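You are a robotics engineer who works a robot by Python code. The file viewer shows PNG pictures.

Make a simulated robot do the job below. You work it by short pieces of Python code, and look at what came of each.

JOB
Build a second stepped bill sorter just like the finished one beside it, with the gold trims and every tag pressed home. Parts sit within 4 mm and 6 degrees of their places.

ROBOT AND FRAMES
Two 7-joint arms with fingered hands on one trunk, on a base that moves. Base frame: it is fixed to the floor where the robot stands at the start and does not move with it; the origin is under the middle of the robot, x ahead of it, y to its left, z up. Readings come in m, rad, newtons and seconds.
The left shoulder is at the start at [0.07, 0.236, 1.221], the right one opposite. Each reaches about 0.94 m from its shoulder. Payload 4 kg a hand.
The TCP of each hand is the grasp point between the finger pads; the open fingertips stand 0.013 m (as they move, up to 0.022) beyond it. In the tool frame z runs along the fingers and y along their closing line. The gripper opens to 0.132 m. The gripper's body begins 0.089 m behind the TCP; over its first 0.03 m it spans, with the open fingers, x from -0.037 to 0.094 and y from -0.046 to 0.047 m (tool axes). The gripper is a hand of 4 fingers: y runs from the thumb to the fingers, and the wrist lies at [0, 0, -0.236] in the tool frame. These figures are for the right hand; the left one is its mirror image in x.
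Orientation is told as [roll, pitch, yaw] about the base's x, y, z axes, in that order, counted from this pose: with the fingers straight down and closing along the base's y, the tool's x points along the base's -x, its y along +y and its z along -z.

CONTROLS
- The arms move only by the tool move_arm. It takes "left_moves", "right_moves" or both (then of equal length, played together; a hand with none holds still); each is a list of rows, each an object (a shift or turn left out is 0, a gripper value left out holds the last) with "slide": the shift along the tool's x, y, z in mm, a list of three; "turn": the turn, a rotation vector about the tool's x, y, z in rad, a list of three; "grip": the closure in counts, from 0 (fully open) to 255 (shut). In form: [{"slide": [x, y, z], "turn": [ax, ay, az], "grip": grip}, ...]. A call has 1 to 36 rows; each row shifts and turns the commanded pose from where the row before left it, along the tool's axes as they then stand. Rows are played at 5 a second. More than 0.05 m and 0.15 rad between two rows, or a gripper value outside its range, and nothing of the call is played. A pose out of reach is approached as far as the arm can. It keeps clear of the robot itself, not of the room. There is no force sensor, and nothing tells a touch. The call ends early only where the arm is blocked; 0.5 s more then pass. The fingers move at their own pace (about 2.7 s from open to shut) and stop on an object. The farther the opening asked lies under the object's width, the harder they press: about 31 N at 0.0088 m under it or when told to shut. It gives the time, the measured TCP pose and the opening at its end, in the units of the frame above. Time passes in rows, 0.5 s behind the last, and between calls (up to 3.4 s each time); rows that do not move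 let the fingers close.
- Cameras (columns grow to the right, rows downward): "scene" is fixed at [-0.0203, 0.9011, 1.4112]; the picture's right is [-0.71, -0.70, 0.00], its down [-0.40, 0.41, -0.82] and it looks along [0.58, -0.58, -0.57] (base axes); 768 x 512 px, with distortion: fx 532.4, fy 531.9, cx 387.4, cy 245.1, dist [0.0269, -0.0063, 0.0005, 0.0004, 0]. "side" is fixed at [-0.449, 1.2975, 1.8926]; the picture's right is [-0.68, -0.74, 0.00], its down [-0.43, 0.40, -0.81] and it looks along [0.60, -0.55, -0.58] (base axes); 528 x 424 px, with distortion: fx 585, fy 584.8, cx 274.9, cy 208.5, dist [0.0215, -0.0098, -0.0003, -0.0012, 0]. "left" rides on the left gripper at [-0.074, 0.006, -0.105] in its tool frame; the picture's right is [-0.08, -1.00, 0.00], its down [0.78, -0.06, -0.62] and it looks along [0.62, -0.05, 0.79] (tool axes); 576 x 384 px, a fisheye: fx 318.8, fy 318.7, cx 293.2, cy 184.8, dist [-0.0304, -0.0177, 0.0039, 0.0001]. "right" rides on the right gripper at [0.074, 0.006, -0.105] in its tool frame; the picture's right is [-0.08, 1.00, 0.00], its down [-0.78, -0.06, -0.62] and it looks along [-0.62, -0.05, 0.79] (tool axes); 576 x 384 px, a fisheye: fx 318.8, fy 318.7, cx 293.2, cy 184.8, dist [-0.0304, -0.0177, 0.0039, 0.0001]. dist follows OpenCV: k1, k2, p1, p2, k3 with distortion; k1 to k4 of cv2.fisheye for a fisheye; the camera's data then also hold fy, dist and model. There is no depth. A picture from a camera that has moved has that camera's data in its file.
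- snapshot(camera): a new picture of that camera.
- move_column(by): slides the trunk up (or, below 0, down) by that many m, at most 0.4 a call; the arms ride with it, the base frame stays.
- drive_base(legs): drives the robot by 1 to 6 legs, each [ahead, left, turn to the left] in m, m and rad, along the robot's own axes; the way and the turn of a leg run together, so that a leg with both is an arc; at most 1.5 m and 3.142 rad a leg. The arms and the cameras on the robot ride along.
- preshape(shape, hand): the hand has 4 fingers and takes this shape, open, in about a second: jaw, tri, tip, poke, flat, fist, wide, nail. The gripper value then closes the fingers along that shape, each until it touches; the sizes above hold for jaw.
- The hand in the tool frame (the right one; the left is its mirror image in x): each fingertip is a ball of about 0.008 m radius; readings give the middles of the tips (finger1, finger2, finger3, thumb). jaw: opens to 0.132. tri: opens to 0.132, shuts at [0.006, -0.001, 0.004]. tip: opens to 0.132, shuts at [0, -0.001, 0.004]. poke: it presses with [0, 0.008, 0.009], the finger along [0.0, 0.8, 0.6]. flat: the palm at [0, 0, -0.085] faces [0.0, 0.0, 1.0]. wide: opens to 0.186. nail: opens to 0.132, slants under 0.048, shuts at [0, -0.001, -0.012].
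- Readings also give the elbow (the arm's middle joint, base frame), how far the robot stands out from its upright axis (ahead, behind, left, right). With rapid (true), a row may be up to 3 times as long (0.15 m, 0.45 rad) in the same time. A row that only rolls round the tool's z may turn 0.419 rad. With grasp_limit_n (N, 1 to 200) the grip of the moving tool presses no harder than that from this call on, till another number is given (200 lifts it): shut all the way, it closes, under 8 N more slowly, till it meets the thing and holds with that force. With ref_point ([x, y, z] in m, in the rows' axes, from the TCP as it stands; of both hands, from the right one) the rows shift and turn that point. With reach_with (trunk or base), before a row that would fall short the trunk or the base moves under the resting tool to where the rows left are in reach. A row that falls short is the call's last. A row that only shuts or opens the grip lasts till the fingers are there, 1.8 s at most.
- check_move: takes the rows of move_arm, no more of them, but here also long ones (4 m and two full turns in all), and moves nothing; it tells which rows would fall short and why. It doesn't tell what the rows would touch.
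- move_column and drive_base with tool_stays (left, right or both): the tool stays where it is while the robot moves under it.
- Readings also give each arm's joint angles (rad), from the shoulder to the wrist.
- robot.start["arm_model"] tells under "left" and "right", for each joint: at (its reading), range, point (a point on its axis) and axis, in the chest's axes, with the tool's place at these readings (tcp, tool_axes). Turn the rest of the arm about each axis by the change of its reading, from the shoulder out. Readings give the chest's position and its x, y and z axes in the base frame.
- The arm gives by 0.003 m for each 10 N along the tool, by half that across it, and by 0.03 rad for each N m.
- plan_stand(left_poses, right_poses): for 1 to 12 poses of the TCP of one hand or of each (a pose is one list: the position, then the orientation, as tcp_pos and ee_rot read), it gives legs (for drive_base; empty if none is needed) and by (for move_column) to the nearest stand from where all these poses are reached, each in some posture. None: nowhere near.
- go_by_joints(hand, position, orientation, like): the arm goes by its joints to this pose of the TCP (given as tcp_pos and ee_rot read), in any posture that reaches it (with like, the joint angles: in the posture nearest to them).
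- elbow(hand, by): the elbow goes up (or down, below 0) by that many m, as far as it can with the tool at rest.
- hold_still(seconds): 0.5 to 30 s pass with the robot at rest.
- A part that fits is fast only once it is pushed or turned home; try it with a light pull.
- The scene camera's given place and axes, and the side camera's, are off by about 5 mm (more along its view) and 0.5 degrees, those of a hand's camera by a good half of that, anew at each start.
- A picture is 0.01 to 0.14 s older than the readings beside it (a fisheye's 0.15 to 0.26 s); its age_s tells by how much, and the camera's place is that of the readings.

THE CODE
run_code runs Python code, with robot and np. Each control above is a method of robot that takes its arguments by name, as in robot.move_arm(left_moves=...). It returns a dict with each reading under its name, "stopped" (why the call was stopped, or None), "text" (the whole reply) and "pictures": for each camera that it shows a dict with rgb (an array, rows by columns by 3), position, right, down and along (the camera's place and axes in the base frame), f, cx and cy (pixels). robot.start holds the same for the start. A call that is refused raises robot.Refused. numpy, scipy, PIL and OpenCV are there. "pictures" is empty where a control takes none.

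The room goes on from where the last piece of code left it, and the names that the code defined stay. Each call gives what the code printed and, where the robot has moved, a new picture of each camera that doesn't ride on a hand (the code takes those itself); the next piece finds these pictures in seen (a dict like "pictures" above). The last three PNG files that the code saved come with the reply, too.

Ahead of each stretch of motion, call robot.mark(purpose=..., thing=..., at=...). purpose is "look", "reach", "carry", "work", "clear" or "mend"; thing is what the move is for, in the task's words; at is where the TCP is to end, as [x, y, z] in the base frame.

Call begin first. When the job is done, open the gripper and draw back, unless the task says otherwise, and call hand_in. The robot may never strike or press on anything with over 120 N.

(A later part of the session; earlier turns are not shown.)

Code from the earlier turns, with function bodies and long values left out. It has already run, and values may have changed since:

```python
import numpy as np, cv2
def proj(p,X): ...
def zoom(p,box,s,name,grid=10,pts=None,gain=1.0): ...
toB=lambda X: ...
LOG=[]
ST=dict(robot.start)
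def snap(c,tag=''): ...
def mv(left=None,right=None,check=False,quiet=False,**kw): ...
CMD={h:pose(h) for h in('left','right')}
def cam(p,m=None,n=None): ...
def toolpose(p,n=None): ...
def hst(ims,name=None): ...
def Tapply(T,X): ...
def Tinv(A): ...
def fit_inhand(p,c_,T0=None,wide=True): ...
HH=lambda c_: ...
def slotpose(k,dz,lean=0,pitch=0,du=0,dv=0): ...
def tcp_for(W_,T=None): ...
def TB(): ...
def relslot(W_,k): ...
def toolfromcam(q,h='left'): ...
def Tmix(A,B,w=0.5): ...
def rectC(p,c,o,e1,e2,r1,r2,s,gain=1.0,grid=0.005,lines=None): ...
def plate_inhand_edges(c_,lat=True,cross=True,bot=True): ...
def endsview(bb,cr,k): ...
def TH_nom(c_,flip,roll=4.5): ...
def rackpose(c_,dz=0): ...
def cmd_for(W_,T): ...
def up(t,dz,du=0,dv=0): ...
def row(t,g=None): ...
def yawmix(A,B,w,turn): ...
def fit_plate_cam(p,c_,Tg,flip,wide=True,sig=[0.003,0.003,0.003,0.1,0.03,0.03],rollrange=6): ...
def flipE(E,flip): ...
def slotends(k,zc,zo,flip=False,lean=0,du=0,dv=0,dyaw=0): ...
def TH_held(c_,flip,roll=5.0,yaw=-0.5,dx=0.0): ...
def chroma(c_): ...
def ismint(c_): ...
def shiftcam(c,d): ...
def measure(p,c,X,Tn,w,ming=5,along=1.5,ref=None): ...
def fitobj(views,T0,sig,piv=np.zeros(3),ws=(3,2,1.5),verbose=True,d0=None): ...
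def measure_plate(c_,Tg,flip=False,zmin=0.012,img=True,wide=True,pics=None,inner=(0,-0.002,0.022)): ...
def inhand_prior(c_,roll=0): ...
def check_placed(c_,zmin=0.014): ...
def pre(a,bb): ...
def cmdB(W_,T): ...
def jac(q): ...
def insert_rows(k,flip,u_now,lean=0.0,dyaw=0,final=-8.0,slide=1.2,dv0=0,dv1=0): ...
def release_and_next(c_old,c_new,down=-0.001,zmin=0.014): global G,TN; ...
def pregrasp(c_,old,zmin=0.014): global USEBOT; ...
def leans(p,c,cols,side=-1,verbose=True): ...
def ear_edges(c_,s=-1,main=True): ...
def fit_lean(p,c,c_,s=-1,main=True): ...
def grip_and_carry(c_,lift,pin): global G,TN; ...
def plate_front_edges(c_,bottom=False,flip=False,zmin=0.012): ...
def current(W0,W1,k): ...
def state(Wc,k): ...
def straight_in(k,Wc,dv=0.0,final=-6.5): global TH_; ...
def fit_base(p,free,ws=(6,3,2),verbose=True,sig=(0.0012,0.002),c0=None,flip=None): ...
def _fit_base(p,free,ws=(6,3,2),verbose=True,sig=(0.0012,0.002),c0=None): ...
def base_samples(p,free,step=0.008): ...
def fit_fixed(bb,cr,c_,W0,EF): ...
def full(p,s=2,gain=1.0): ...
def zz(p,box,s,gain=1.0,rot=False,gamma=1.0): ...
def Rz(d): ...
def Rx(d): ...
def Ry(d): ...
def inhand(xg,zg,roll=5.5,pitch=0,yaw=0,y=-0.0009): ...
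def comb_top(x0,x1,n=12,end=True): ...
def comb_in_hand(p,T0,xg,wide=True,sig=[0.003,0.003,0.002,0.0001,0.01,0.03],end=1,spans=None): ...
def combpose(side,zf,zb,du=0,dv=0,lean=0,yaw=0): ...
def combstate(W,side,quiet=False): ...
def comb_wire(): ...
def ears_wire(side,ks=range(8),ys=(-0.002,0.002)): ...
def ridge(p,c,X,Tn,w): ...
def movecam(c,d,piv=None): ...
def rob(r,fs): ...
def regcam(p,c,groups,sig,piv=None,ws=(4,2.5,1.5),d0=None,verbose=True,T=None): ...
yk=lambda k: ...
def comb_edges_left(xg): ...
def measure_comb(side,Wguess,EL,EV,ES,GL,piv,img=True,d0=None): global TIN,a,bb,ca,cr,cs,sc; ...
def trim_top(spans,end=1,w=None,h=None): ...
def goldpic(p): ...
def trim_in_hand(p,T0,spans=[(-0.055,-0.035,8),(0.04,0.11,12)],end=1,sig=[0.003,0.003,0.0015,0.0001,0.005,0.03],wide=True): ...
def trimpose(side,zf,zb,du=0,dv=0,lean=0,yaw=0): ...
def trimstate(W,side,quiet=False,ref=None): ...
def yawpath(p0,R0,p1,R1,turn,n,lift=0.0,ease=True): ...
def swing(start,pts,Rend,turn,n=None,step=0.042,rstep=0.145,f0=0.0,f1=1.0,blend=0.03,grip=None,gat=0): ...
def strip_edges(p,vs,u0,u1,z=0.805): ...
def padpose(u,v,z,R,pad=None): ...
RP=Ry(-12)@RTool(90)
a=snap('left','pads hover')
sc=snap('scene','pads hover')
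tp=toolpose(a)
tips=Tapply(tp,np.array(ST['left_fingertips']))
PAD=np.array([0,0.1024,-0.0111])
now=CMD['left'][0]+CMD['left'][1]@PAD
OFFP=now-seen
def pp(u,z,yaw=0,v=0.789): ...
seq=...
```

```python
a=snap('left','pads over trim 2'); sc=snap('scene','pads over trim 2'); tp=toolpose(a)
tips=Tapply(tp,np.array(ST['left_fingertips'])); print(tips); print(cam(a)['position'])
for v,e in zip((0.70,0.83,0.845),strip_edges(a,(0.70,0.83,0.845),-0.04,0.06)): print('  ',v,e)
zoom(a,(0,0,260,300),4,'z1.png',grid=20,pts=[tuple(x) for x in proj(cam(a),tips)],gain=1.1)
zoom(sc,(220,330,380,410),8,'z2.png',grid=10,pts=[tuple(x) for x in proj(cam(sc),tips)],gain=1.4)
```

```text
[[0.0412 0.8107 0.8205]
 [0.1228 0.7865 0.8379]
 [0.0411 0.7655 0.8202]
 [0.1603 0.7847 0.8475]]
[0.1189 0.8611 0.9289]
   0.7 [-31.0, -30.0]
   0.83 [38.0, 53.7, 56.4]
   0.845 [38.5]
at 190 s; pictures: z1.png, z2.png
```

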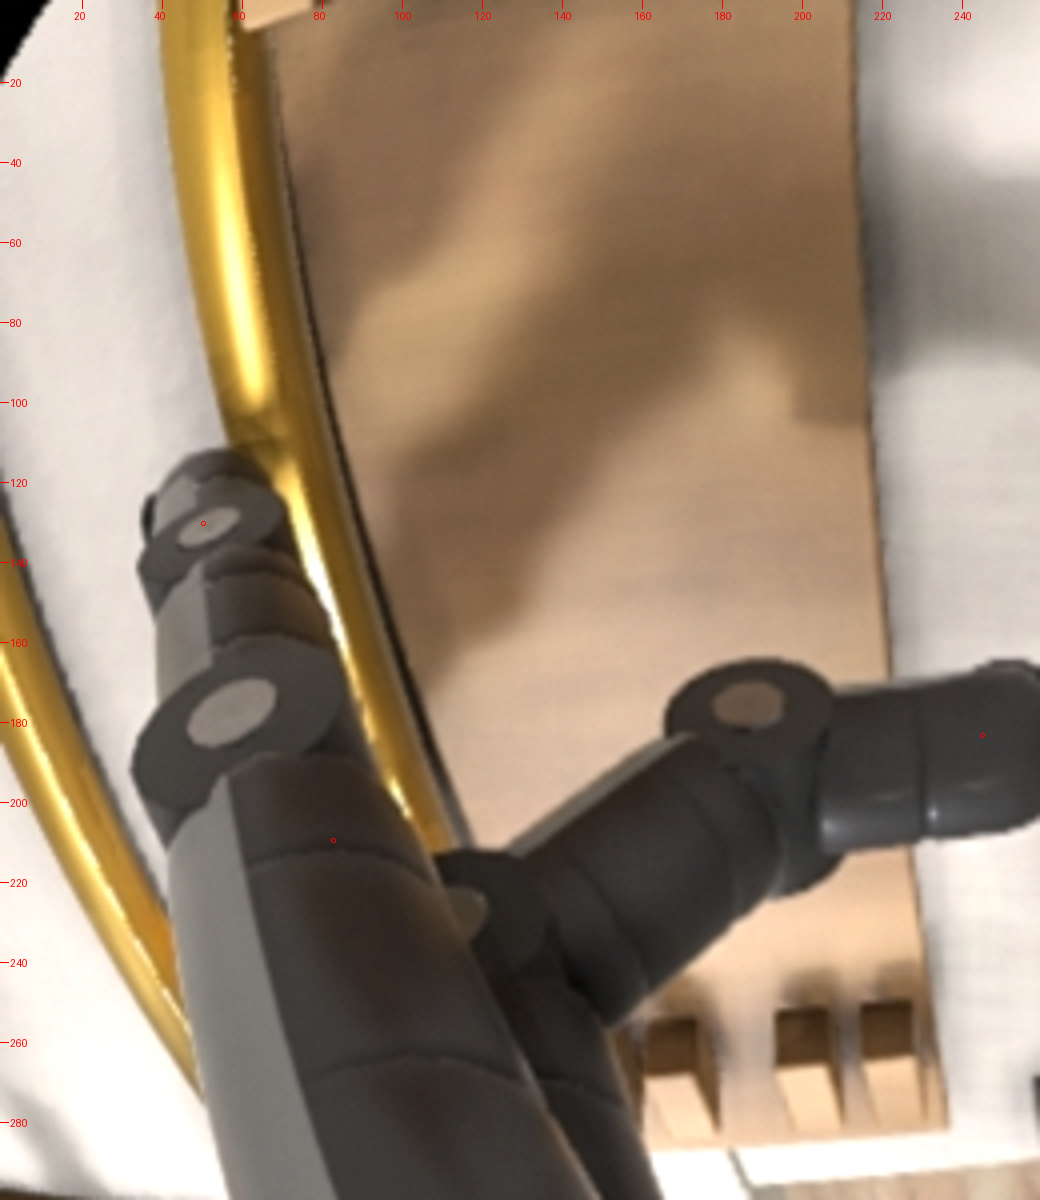

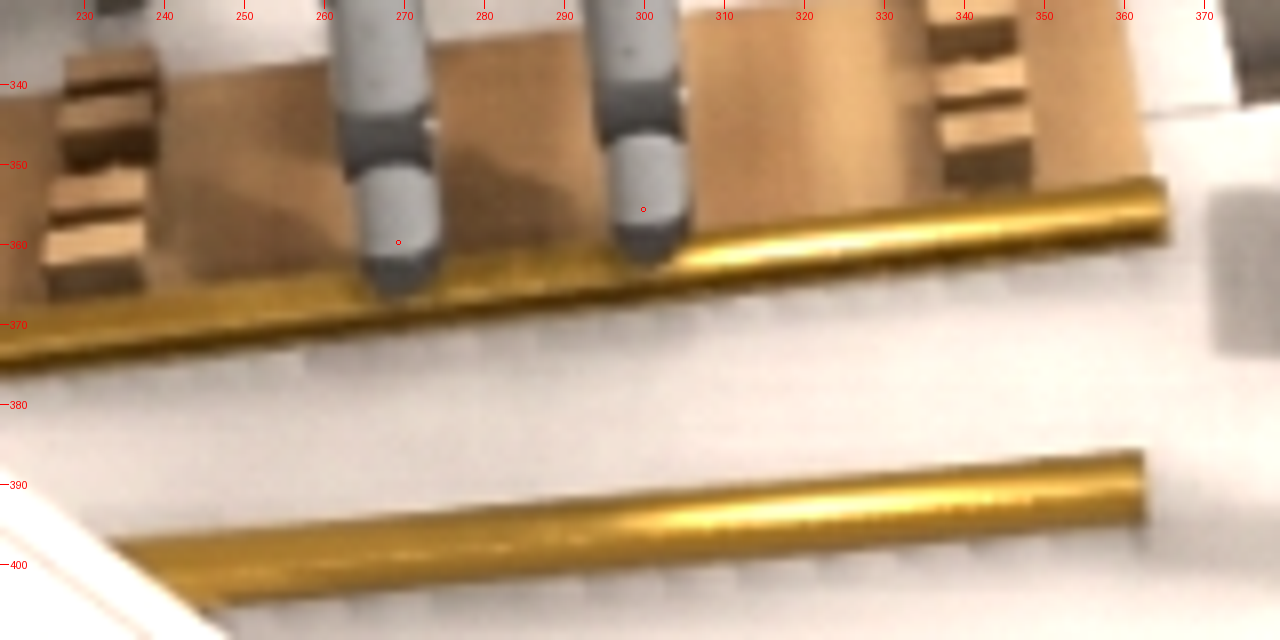

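```python
seq=[row(pp(0.040,0.8168,-2.5)),row(pp(0.037,0.8168,-2.5)),row(pp(0.032,0.817,-2.5)),row(pp(0.027,0.817,-2.5)),row(pp(0.023,0.818,-2.5)),row(pp(0.021,0.823,-2.5)),row(pp(0.028,0.828,-2.5)),row(pp(0.038,0.826,-2))]
mv(left=seq); print(np.array(ST['left_fingertips']))
```

```text
left T [0.141  0.7851 0.8351] rpyT [-12.09   1.09  87.94] gap 0.0202 q [1.705, 1.463, -2.128, 1.731, -1.033, 0.124, -2.477] elb [-0.06  0.57  1.26]
   err mm [-0.8 -1.5 -3.3] deg [-0.29 -0.08 -0.06] rows 8 t 192.5
[[-0.0228  0.1013 -0.01  ]
 [-0.0009  0.0183 -0.0107]
 [ 0.023   0.1025 -0.0133]
 [-0.0004 -0.0204 -0.0123]]
at 192 s; pictures: scene, side
```

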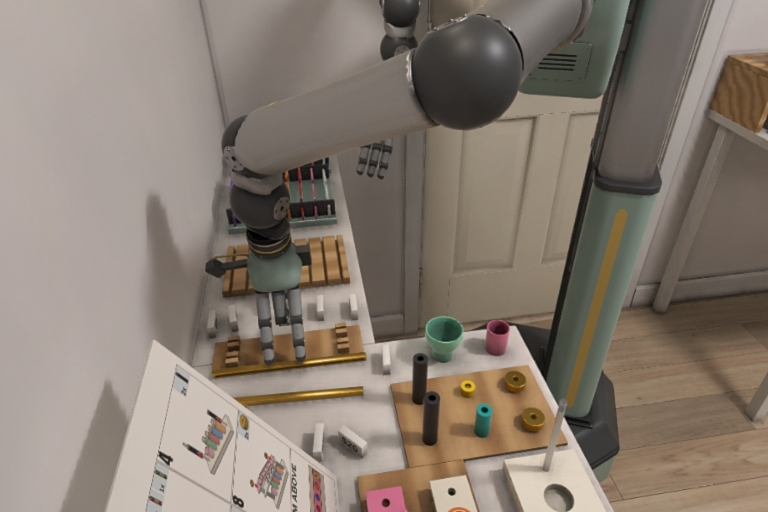

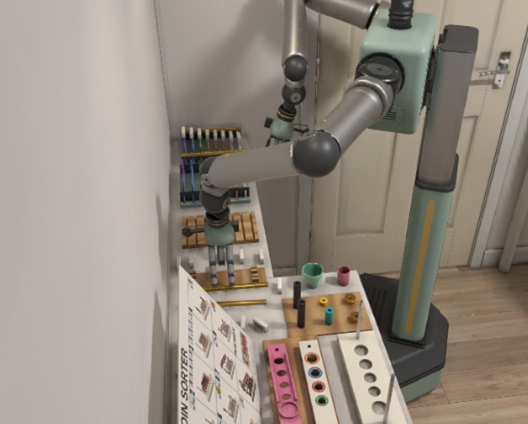

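```python
a=snap('left','after roll'); sc=snap('scene','after roll'); tp=toolpose(a)
tips=Tapply(tp,np.array(ST['left_fingertips'])); print(tips); print(cam(a)['position'])
for v,e in zip((0.83,0.845),strip_edges(a,(0.83,0.845),-0.04,0.06)): print('  ',v,e)
zoom(a,(0,0,260,300),4,'z1.png',grid=20,pts=[tuple(x) for x in proj(cam(a),tips)],gain=1.1)
zoom(sc,(200,330,380,410),8,'z2.png',grid=10,pts=[tuple(x) for x in proj(cam(sc),tips)],gain=1.6)
```

```text
[[0.0406 0.8104 0.8248]
 [0.1208 0.7859 0.843 ]
 [0.037  0.7648 0.8286]
 [0.1583 0.7841 0.8526]]
[0.117  0.8605 0.9341]
   0.83 [-29.5, 37.4, 51.6, 52.2, 52.8, 55.9]
   0.845 [37.9, 51.9, 52.5, 53.3, 54.0]
at 192 s; pictures: z1.png, z2.png
```

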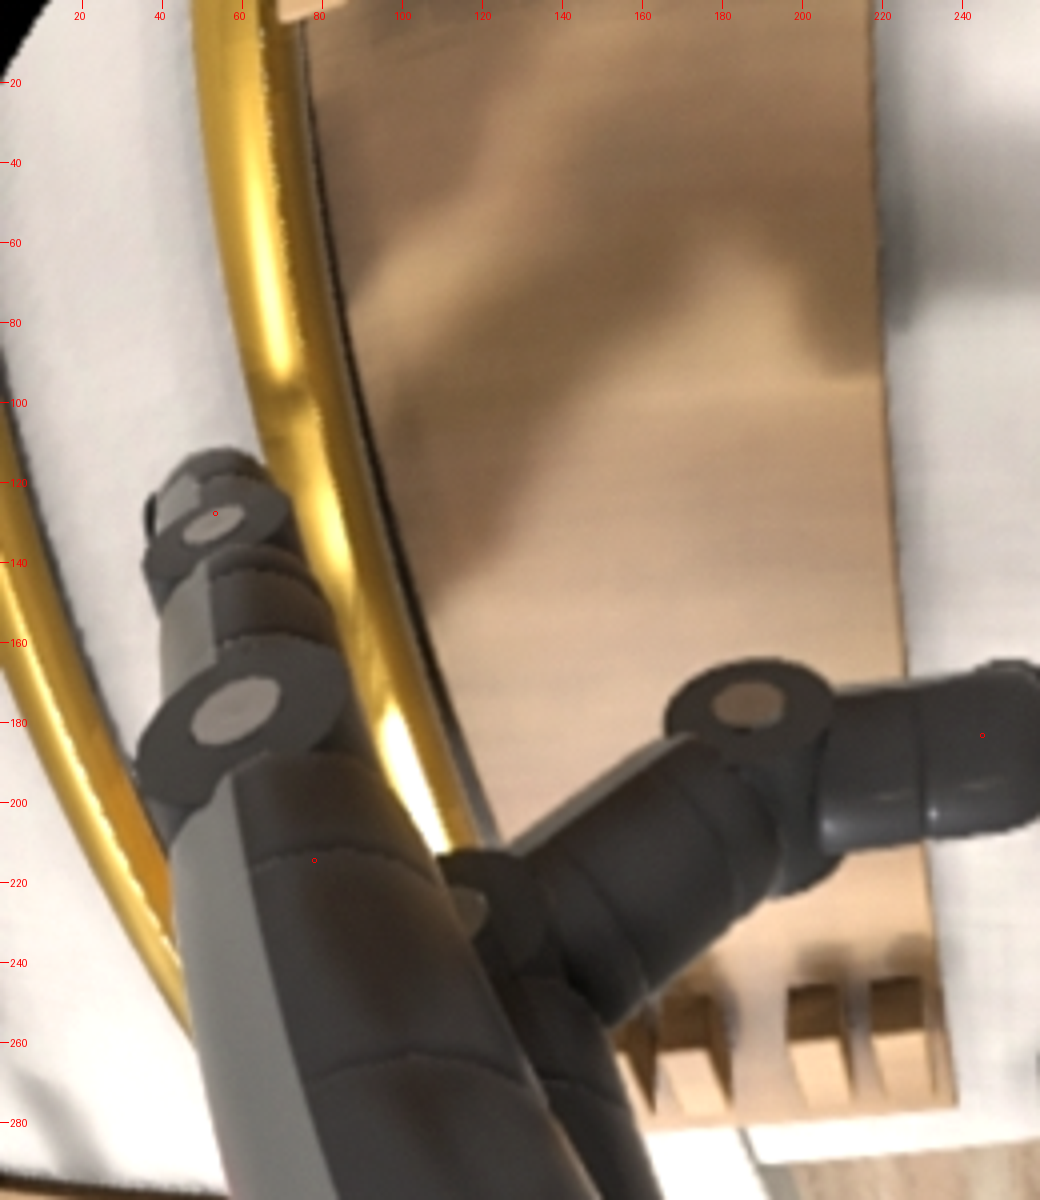

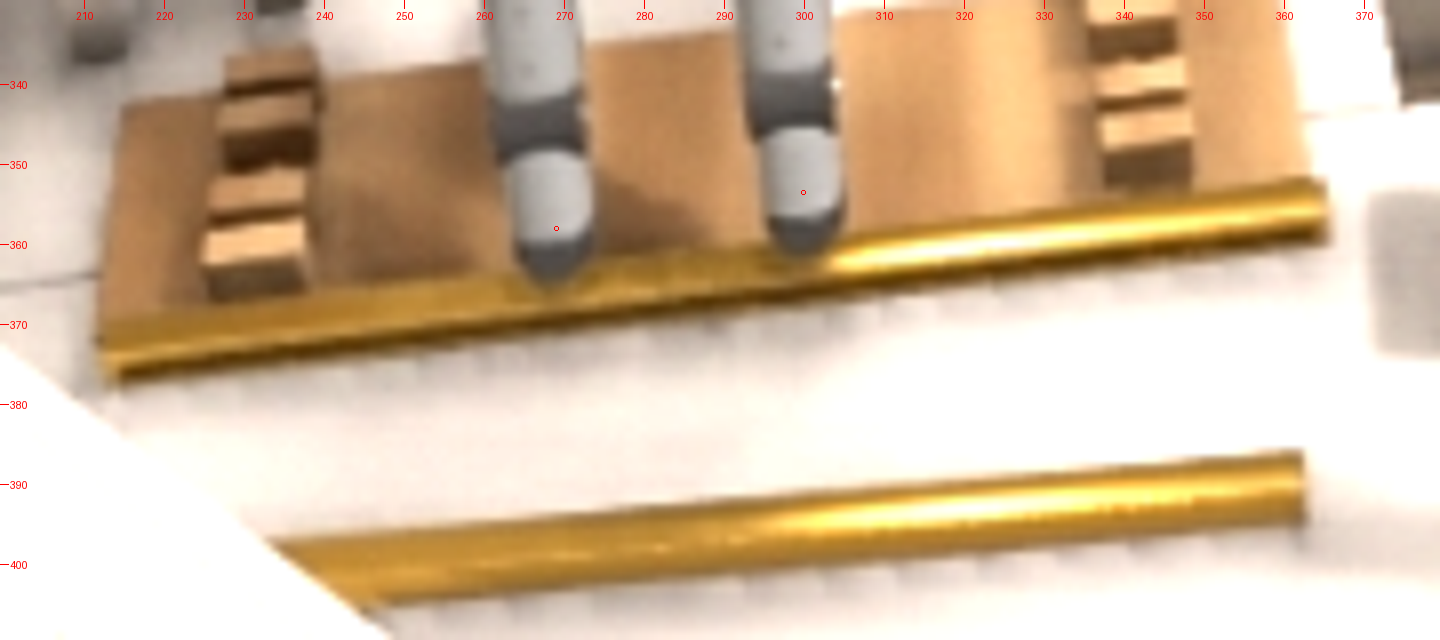

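```python
seq=[row(pp(0.0415,0.821,-2.5)),row(pp(0.0415,0.8138,-2.5)),row(pp(0.0415,0.8138,-2.5)),row(pp(0.038,0.8138,-2.5)),row(pp(0.0335,0.814,-2.5))]
mv(left=seq); print(np.array(ST['left_fingertips']))
```

```text
left T [0.1358 0.7838 0.8257] rpyT [-11.63   0.92  87.83] gap 0.0202 q [1.676, 1.456, -2.133, 1.717, -1.005, 0.113, -2.485] elb [-0.06  0.57  1.26]
   err mm [-1.5 -1.8 -0.7] deg [-0.1   0.37  0.32] rows 5 t 194.0
[[-0.0228  0.1027 -0.0114]
 [-0.0009  0.0183 -0.0107]
 [ 0.023   0.1025 -0.0133]
 [-0.0004 -0.0204 -0.0123]]
at 194 s; pictures: scene, side
```

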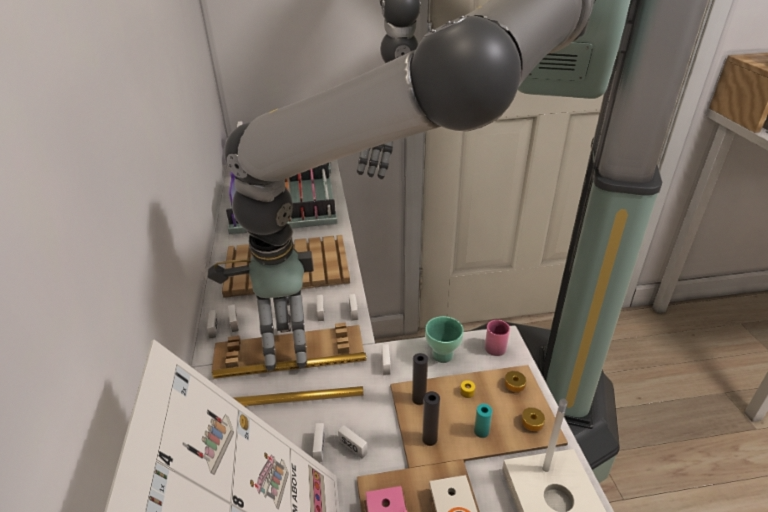

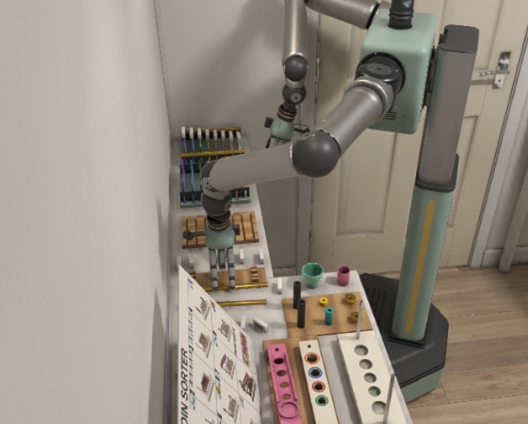

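```python
a=snap('left','mid roll'); sc=snap('scene','mid roll'); tp=toolpose(a)
tips=Tapply(tp,np.array(ST['left_fingertips'])); print(tips); print(cam(a)['position'])
for v,e in zip((0.83,0.845),strip_edges(a,(0.83,0.845),0.01,0.06)): print('  ',v,e)
zoom(a,(0,0,260,300),4,'z1.png',grid=20,pts=[tuple(x) for x in proj(cam(a),tips)],gain=1.1)
zoom(sc,(200,330,380,410),8,'z2.png',grid=10,pts=[tuple(x) for x in proj(cam(sc),tips)],gain=1.6)
```

```text
[[0.0351 0.8102 0.8179]
 [0.1171 0.7854 0.8339]
 [0.0332 0.7645 0.8204]
 [0.1548 0.7836 0.843 ]]
[0.1146 0.8593 0.9256]
   0.83 [34.5, 49.9, 54.0]
   0.845 [35.0, 50.2, 52.8]
at 194 s; pictures: z1.png, z2.png
```

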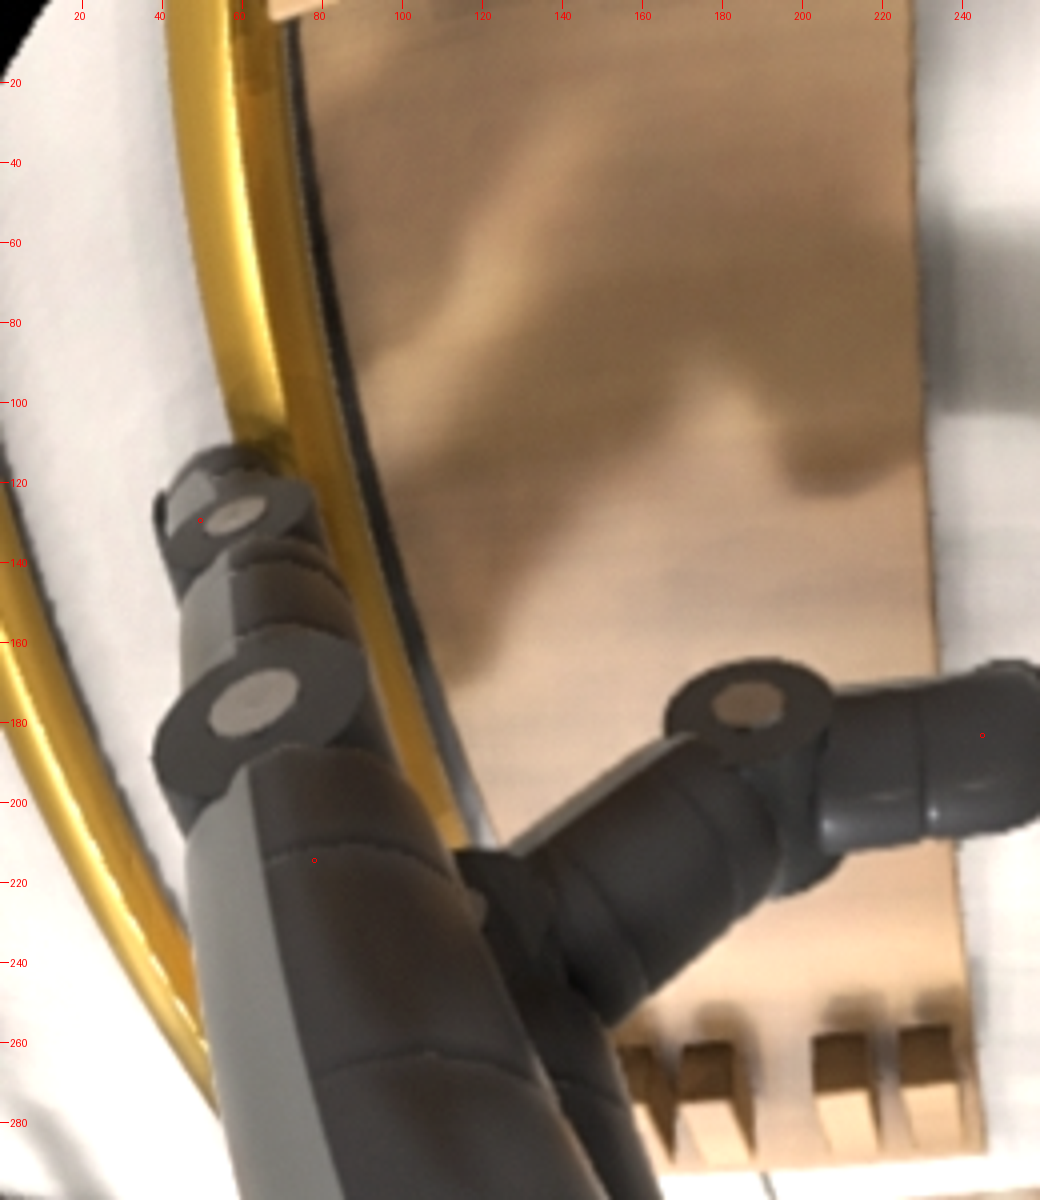

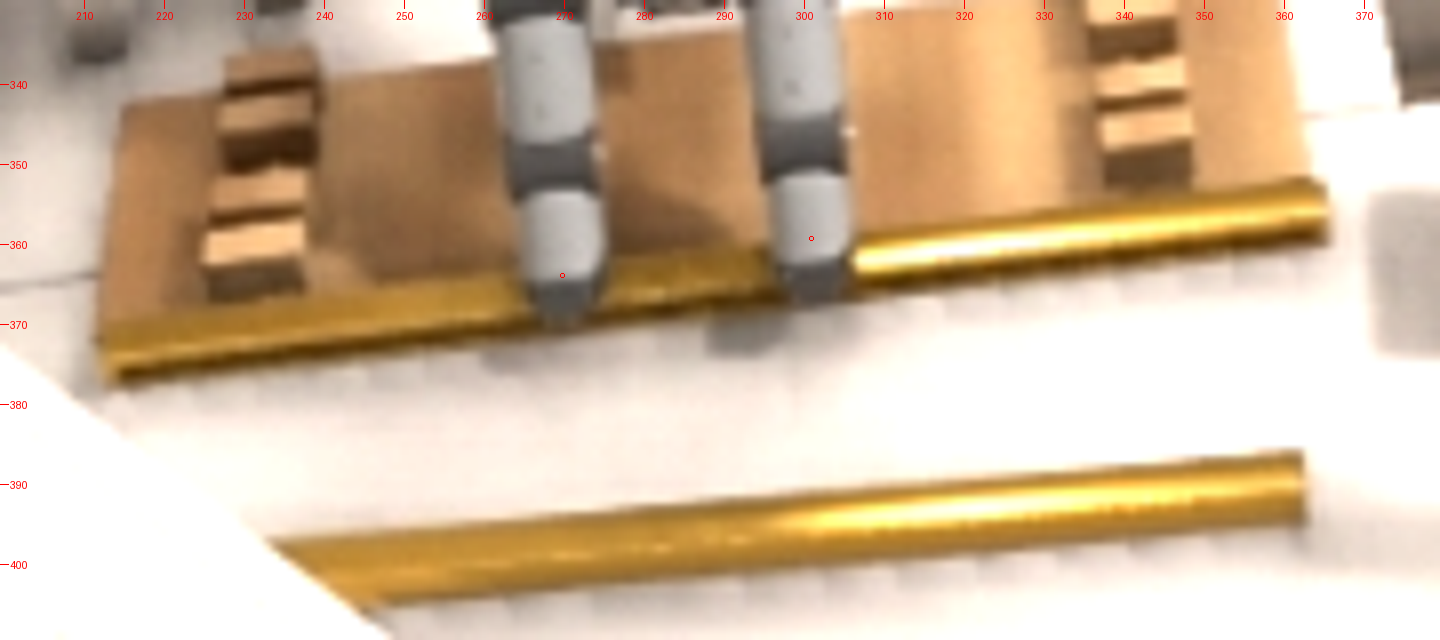

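```python
seq=[row(pp(0.029,0.8142,-2.5)),row(pp(0.0245,0.8144,-2.5)),row(pp(0.021,0.8146,-2.5))]
mv(left=seq); print(np.array(ST['left_fingertips']))
```

```text
left T [0.126  0.784  0.8248] rpyT [-12.03   1.09  87.88] gap 0.0202 q [1.674, 1.477, -2.128, 1.7, -1.009, 0.133, -2.52] elb [-0.06  0.57  1.26]
   err mm [ 1.2 -1.6 -2.2] deg [-0.29 -0.02  0.38] rows 3 t 196.3
[[-0.0231  0.1018 -0.0103]
 [-0.0009  0.0183 -0.0107]
 [ 0.0228  0.1025 -0.0118]
 [-0.0004 -0.0204 -0.0123]]
at 197 s; pictures: scene, side
```

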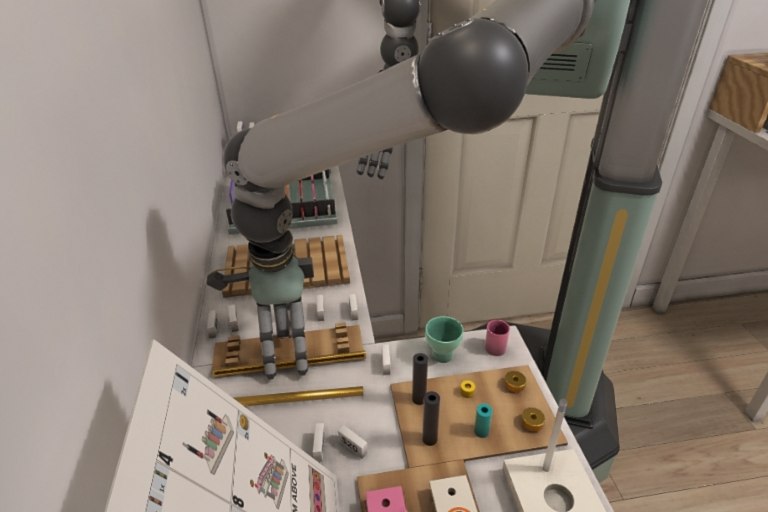

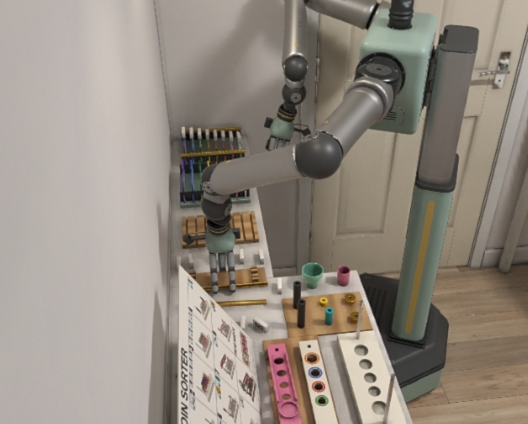

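```python
a=snap('left','mid roll 2'); sc=snap('scene','mid roll 2'); tp=toolpose(a)
tips=Tapply(tp,np.array(ST['left_fingertips'])); print(tips); print(cam(a)['position'])
for v,e in zip((0.83,0.845),strip_edges(a,(0.83,0.845),0.01,0.06)): print('  ',v,e)
zoom(a,(0,0,260,300),4,'z1.png',grid=20,pts=[tuple(x) for x in proj(cam(a),tips)],gain=1.1)
zoom(sc,(200,330,380,410),8,'z2.png',grid=10,pts=[tuple(x) for x in proj(cam(sc),tips)],gain=1.6)
```

```text
[[0.0244 0.8097 0.8128]
 [0.1051 0.7849 0.831 ]
 [0.0217 0.7639 0.815 ]
 [0.1426 0.7832 0.8406]]
[0.1012 0.8596 0.922 ]
   0.83 [39.3, 51.6, 56.6]
   0.845 [39.8, 52.0, 59.2]
at 197 s; pictures: z1.png, z2.png
```

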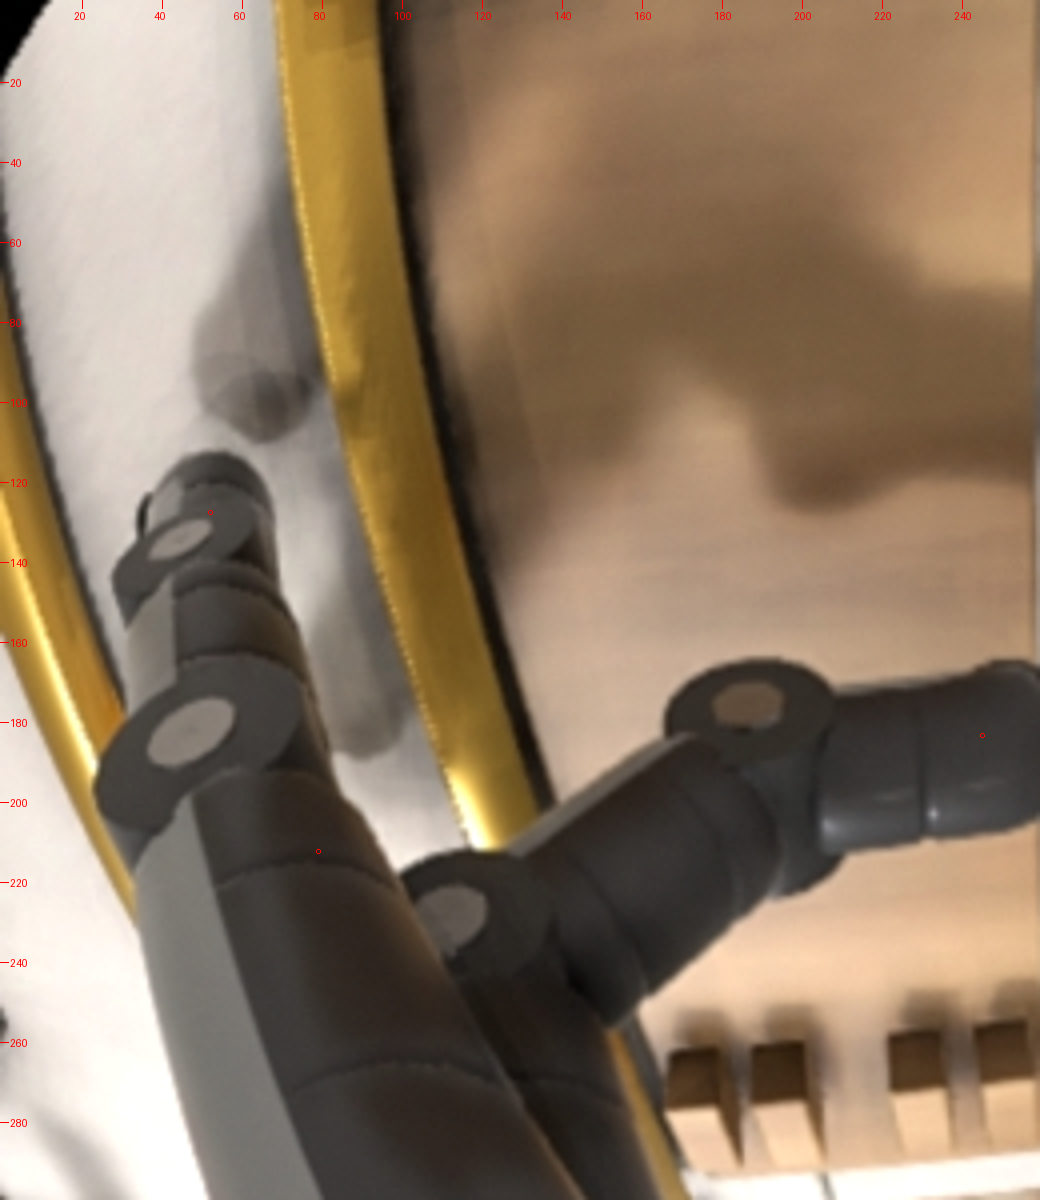

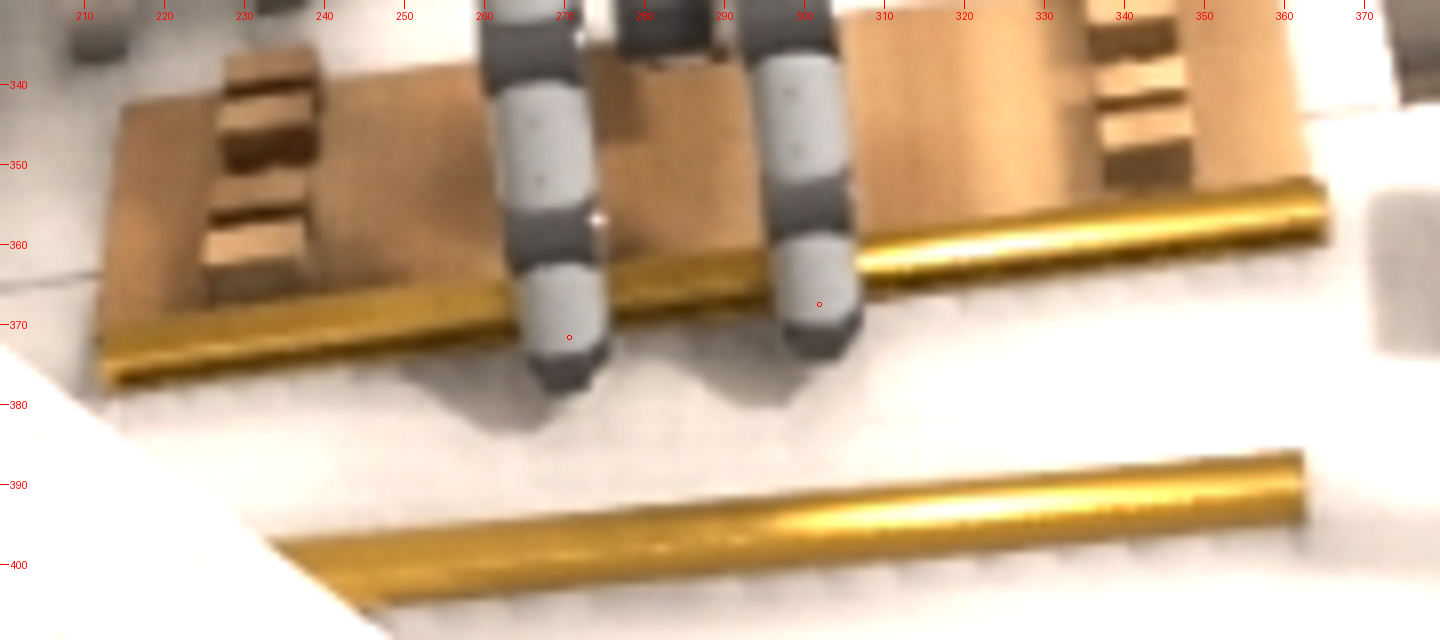

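```python
seq=[row(pp(0.023,0.8225,-2.5)),row(pp(0.036,0.825,-2.5)),row(pp(0.0445,0.8225,-2.5)),row(pp(0.0445,0.8130,-2.5)),row(pp(0.041,0.8115,-2.5)),row(pp(0.037,0.8105,-2.5)),row(pp(0.0335,0.8098,-2.5))]
mv(left=seq); print(np.array(ST['left_fingertips']))
```

```text
left T [0.1402 0.7838 0.8221] rpyT [-10.94   0.86  87.83] gap 0.0202 q [1.649, 1.443, -2.11, 1.716, -1.004, 0.105, -2.477] elb [-0.06  0.57  1.26]
   err mm [ 2.9 -1.8 -0.1] deg [-0.02  1.06  0.31] rows 7 t 198.8
[[-0.0223  0.1036 -0.0131]
 [-0.0009  0.0183 -0.0107]
 [ 0.0228  0.1028 -0.0133]
 [-0.0004 -0.0204 -0.0123]]
at 199 s; pictures: scene, side
```

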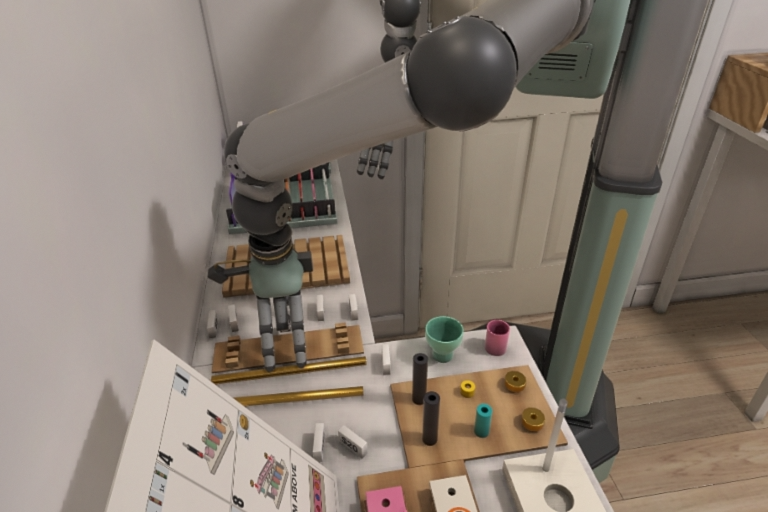

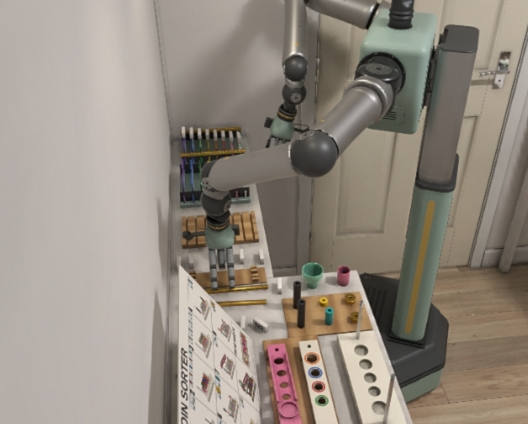

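```python
def lookroll(tag):
    global a,sc
    a=snap('left',tag); sc=snap('scene',tag); tp=toolpose(a)
    tips=Tapply(tp,np.array(ST['left_fingertips'])); print(tips[[0,2]]); print(cam(a)['position'])
    for v,e in zip((0.83,0.845),strip_edges(a,(0.83,0.845),0.0,0.06)): print('  ',v,e)
    zoom(a,(0,0,260,300),4,'z1.png',grid=20,pts=[tuple(x) for x in proj(cam(a),tips)],gain=1.1)
    zoom(sc,(200,330,380,410),8,'z2.png',grid=10,pts=[tuple(x) for x in proj(cam(sc),tips)],gain=1.6)
lookroll('roll 3')
```

```text
[[0.0357 0.8109 0.8164]
 [0.0347 0.7658 0.8175]]
[0.1168 0.8607 0.9222]
   0.83 [24.7, 40.5, 52.1]
   0.845 [25.0, 40.7, 52.2]
at 199 s; pictures: z1.png, z2.png
```

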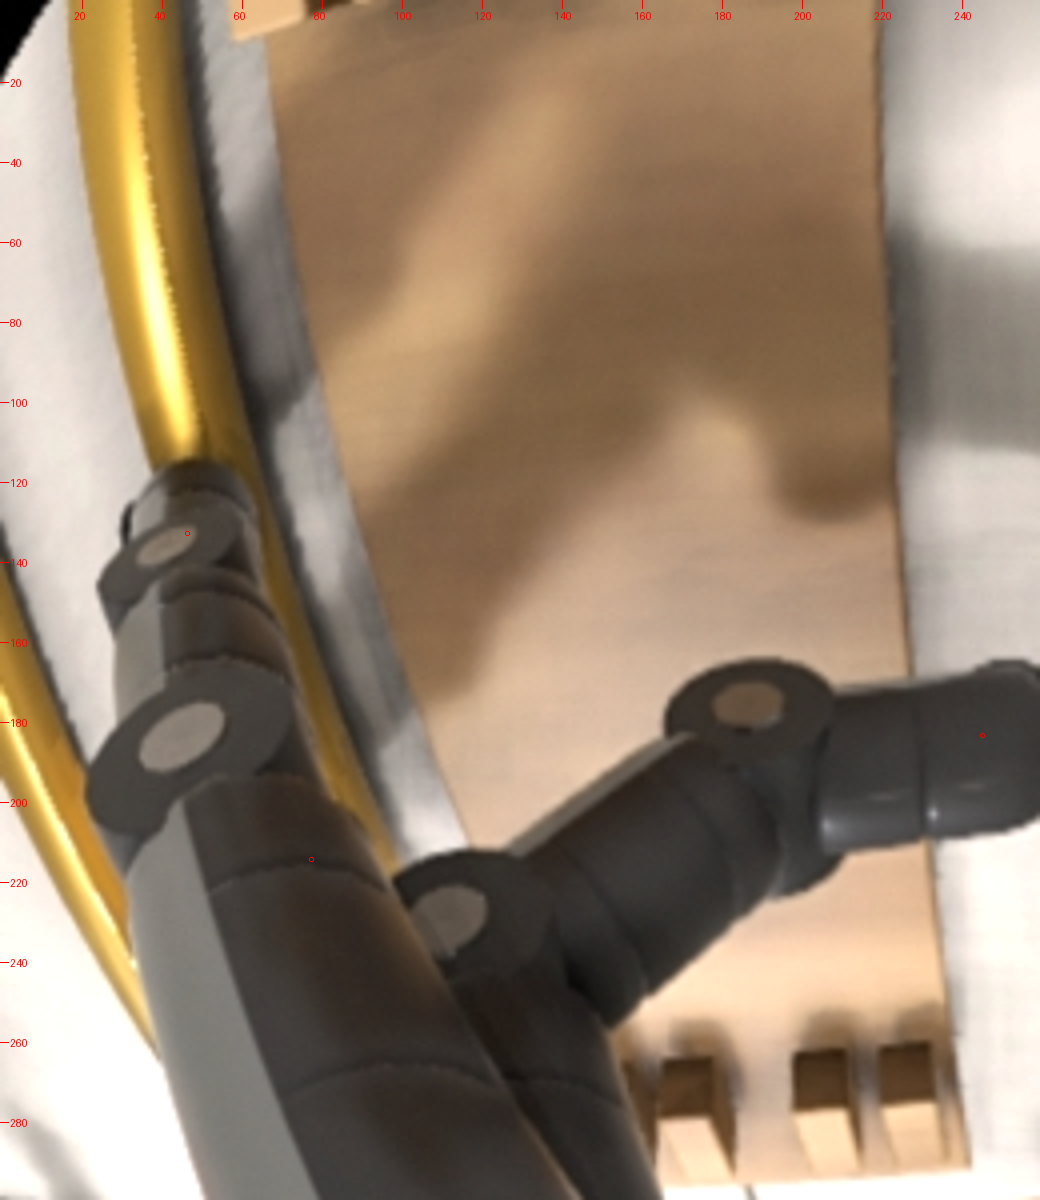

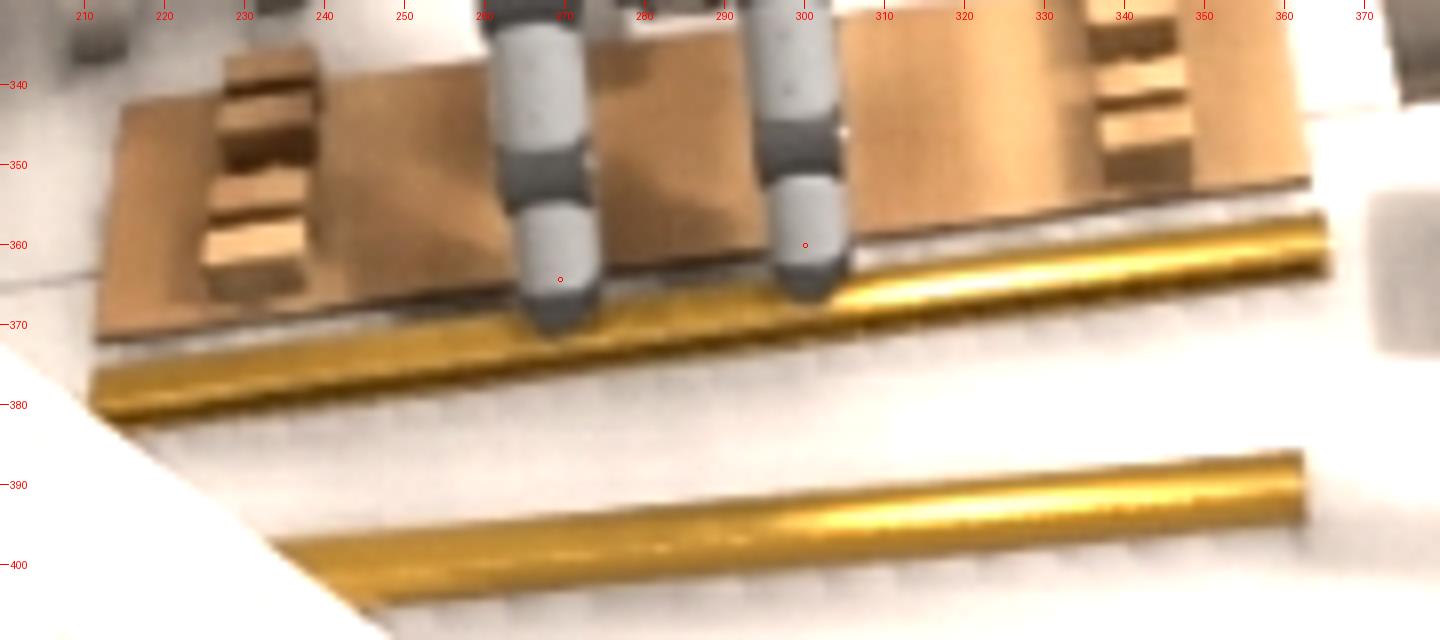

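```python
ids=[p['id'] for p in LOG if p['tag'] in('pads over trim 2','after roll','mid roll','mid roll 2','roll 3')]
print([(i,LOG[i]['cam'],LOG[i]['tag']) for i in ids])
S=[LOG[i] for i in ids if LOG[i]['cam']=='scene']; Lp=[LOG[i] for i in ids if LOG[i]['cam']=='left']
hst([zz(p,(225,355,280,390),6,1.9) for p in S],'z1.png')
hst([zz(p,(20,20,110,170),4,1.3) for p in Lp],'z2.png')
```

```text
[(143, 'left', 'pads over trim 2'), (144, 'scene', 'pads over trim 2'), (145, 'left', 'after roll'), (146, 'scene', 'after roll'), (147, 'left', 'mid roll'), (148, 'scene', 'mid roll'), (149, 'left', 'mid roll 2'), (150, 'scene', 'mid roll 2'), (151, 'left', 'roll 3'), (152, 'scene', 'roll 3')]
at 199 s; pictures: z1.png, z2.png
```

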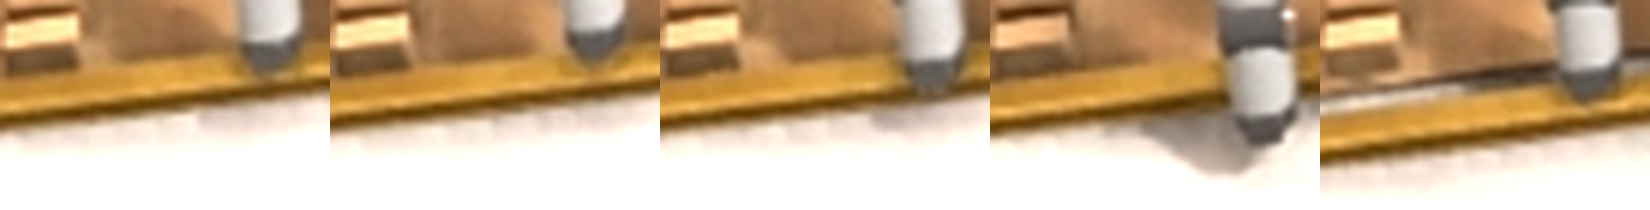

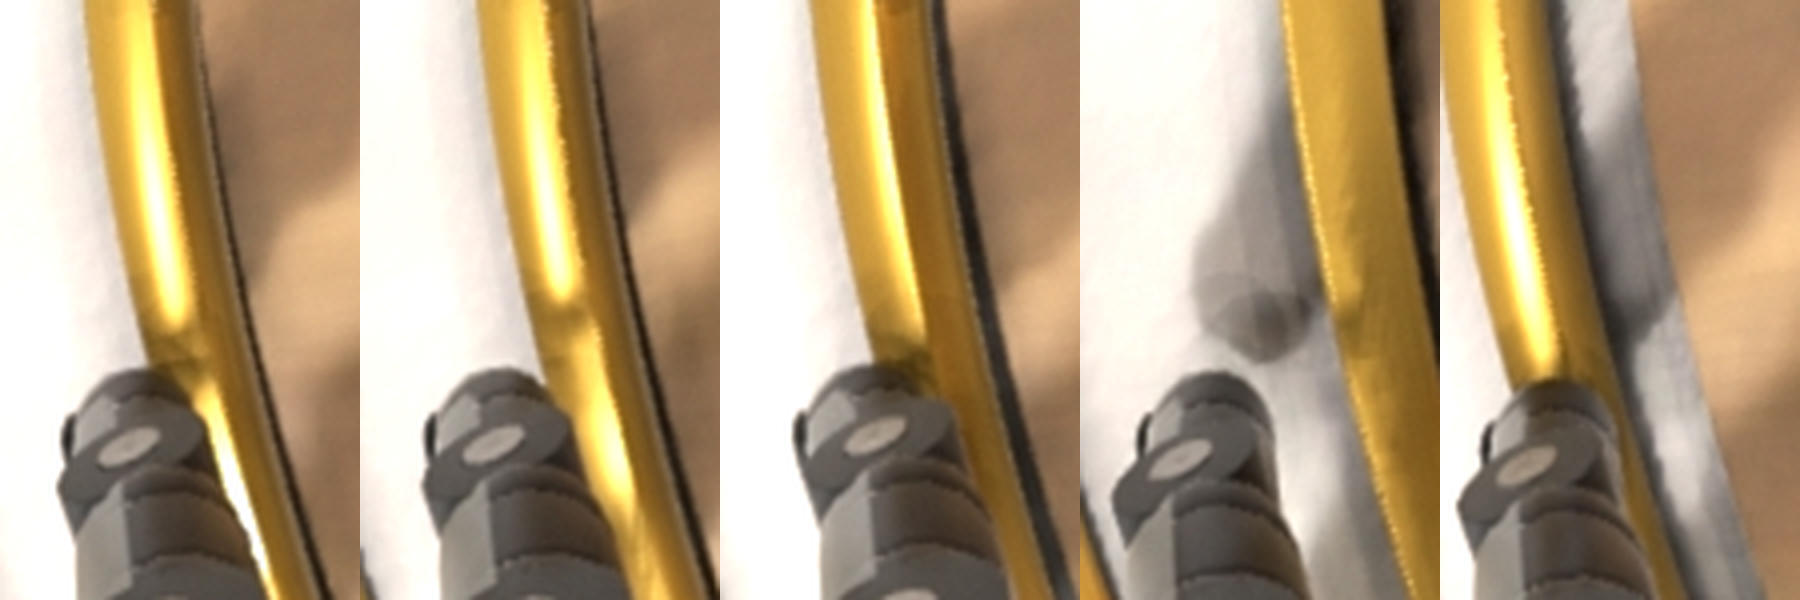

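```python
seq=[row(pp(0.0335,0.816,-2.0)),row(pp(0.033,0.8215,-2.0)),row(pp(0.0318,0.8195,-2.0)),row(pp(0.0313,0.8138,-2.0)),row(pp(0.022,0.8112,-2.0)),row(pp(0.012,0.8100,-2.0)),row(pp(0.010,0.815,-2.0)),row(pp(0.012,0.826,-2.0))]
mv(left=seq); print(np.array(ST['left_fingertips']))
```

```text
left T [0.1161 0.7836 0.8367] rpyT [-12.09   1.09  87.88] gap 0.0202 q [1.663, 1.51, -2.072, 1.702, -1.059, 0.136, -2.548] elb [-0.07  0.56  1.26]
   err mm [ 0.3 -2.9 -1.7] deg [-0.29 -0.08 -0.11] rows 8 t 200.9
[[-0.0226  0.1022 -0.0122]
 [-0.0009  0.0183 -0.0107]
 [ 0.0228  0.1028 -0.0133]
 [-0.0004 -0.0204 -0.0123]]
at 201 s; pictures: scene, side
```

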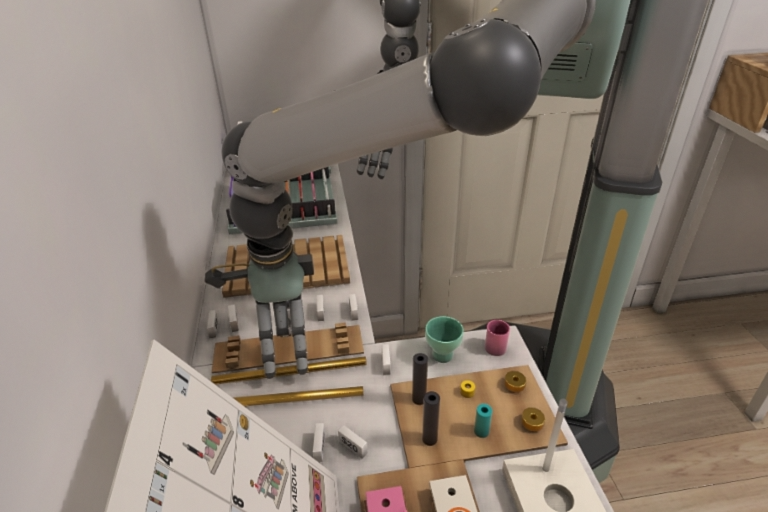

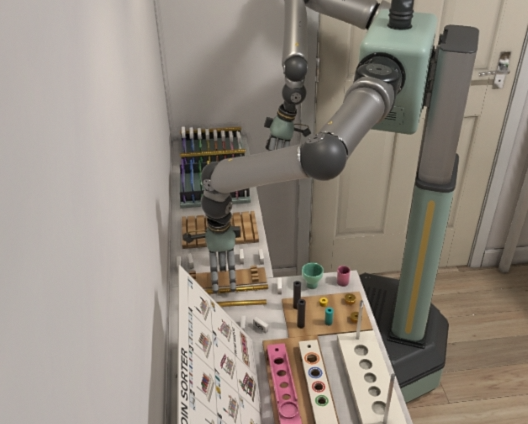

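```python
lookroll('roll 4')
```

```text
[[0.013  0.809  0.8269]
 [0.0105 0.7637 0.8287]]
[0.0905 0.8593 0.9344]
   0.83 [24.6, 38.0, 51.2]
   0.845 [25.1, 38.2, 51.3]
at 201 s; pictures: z1.png, z2.png
```

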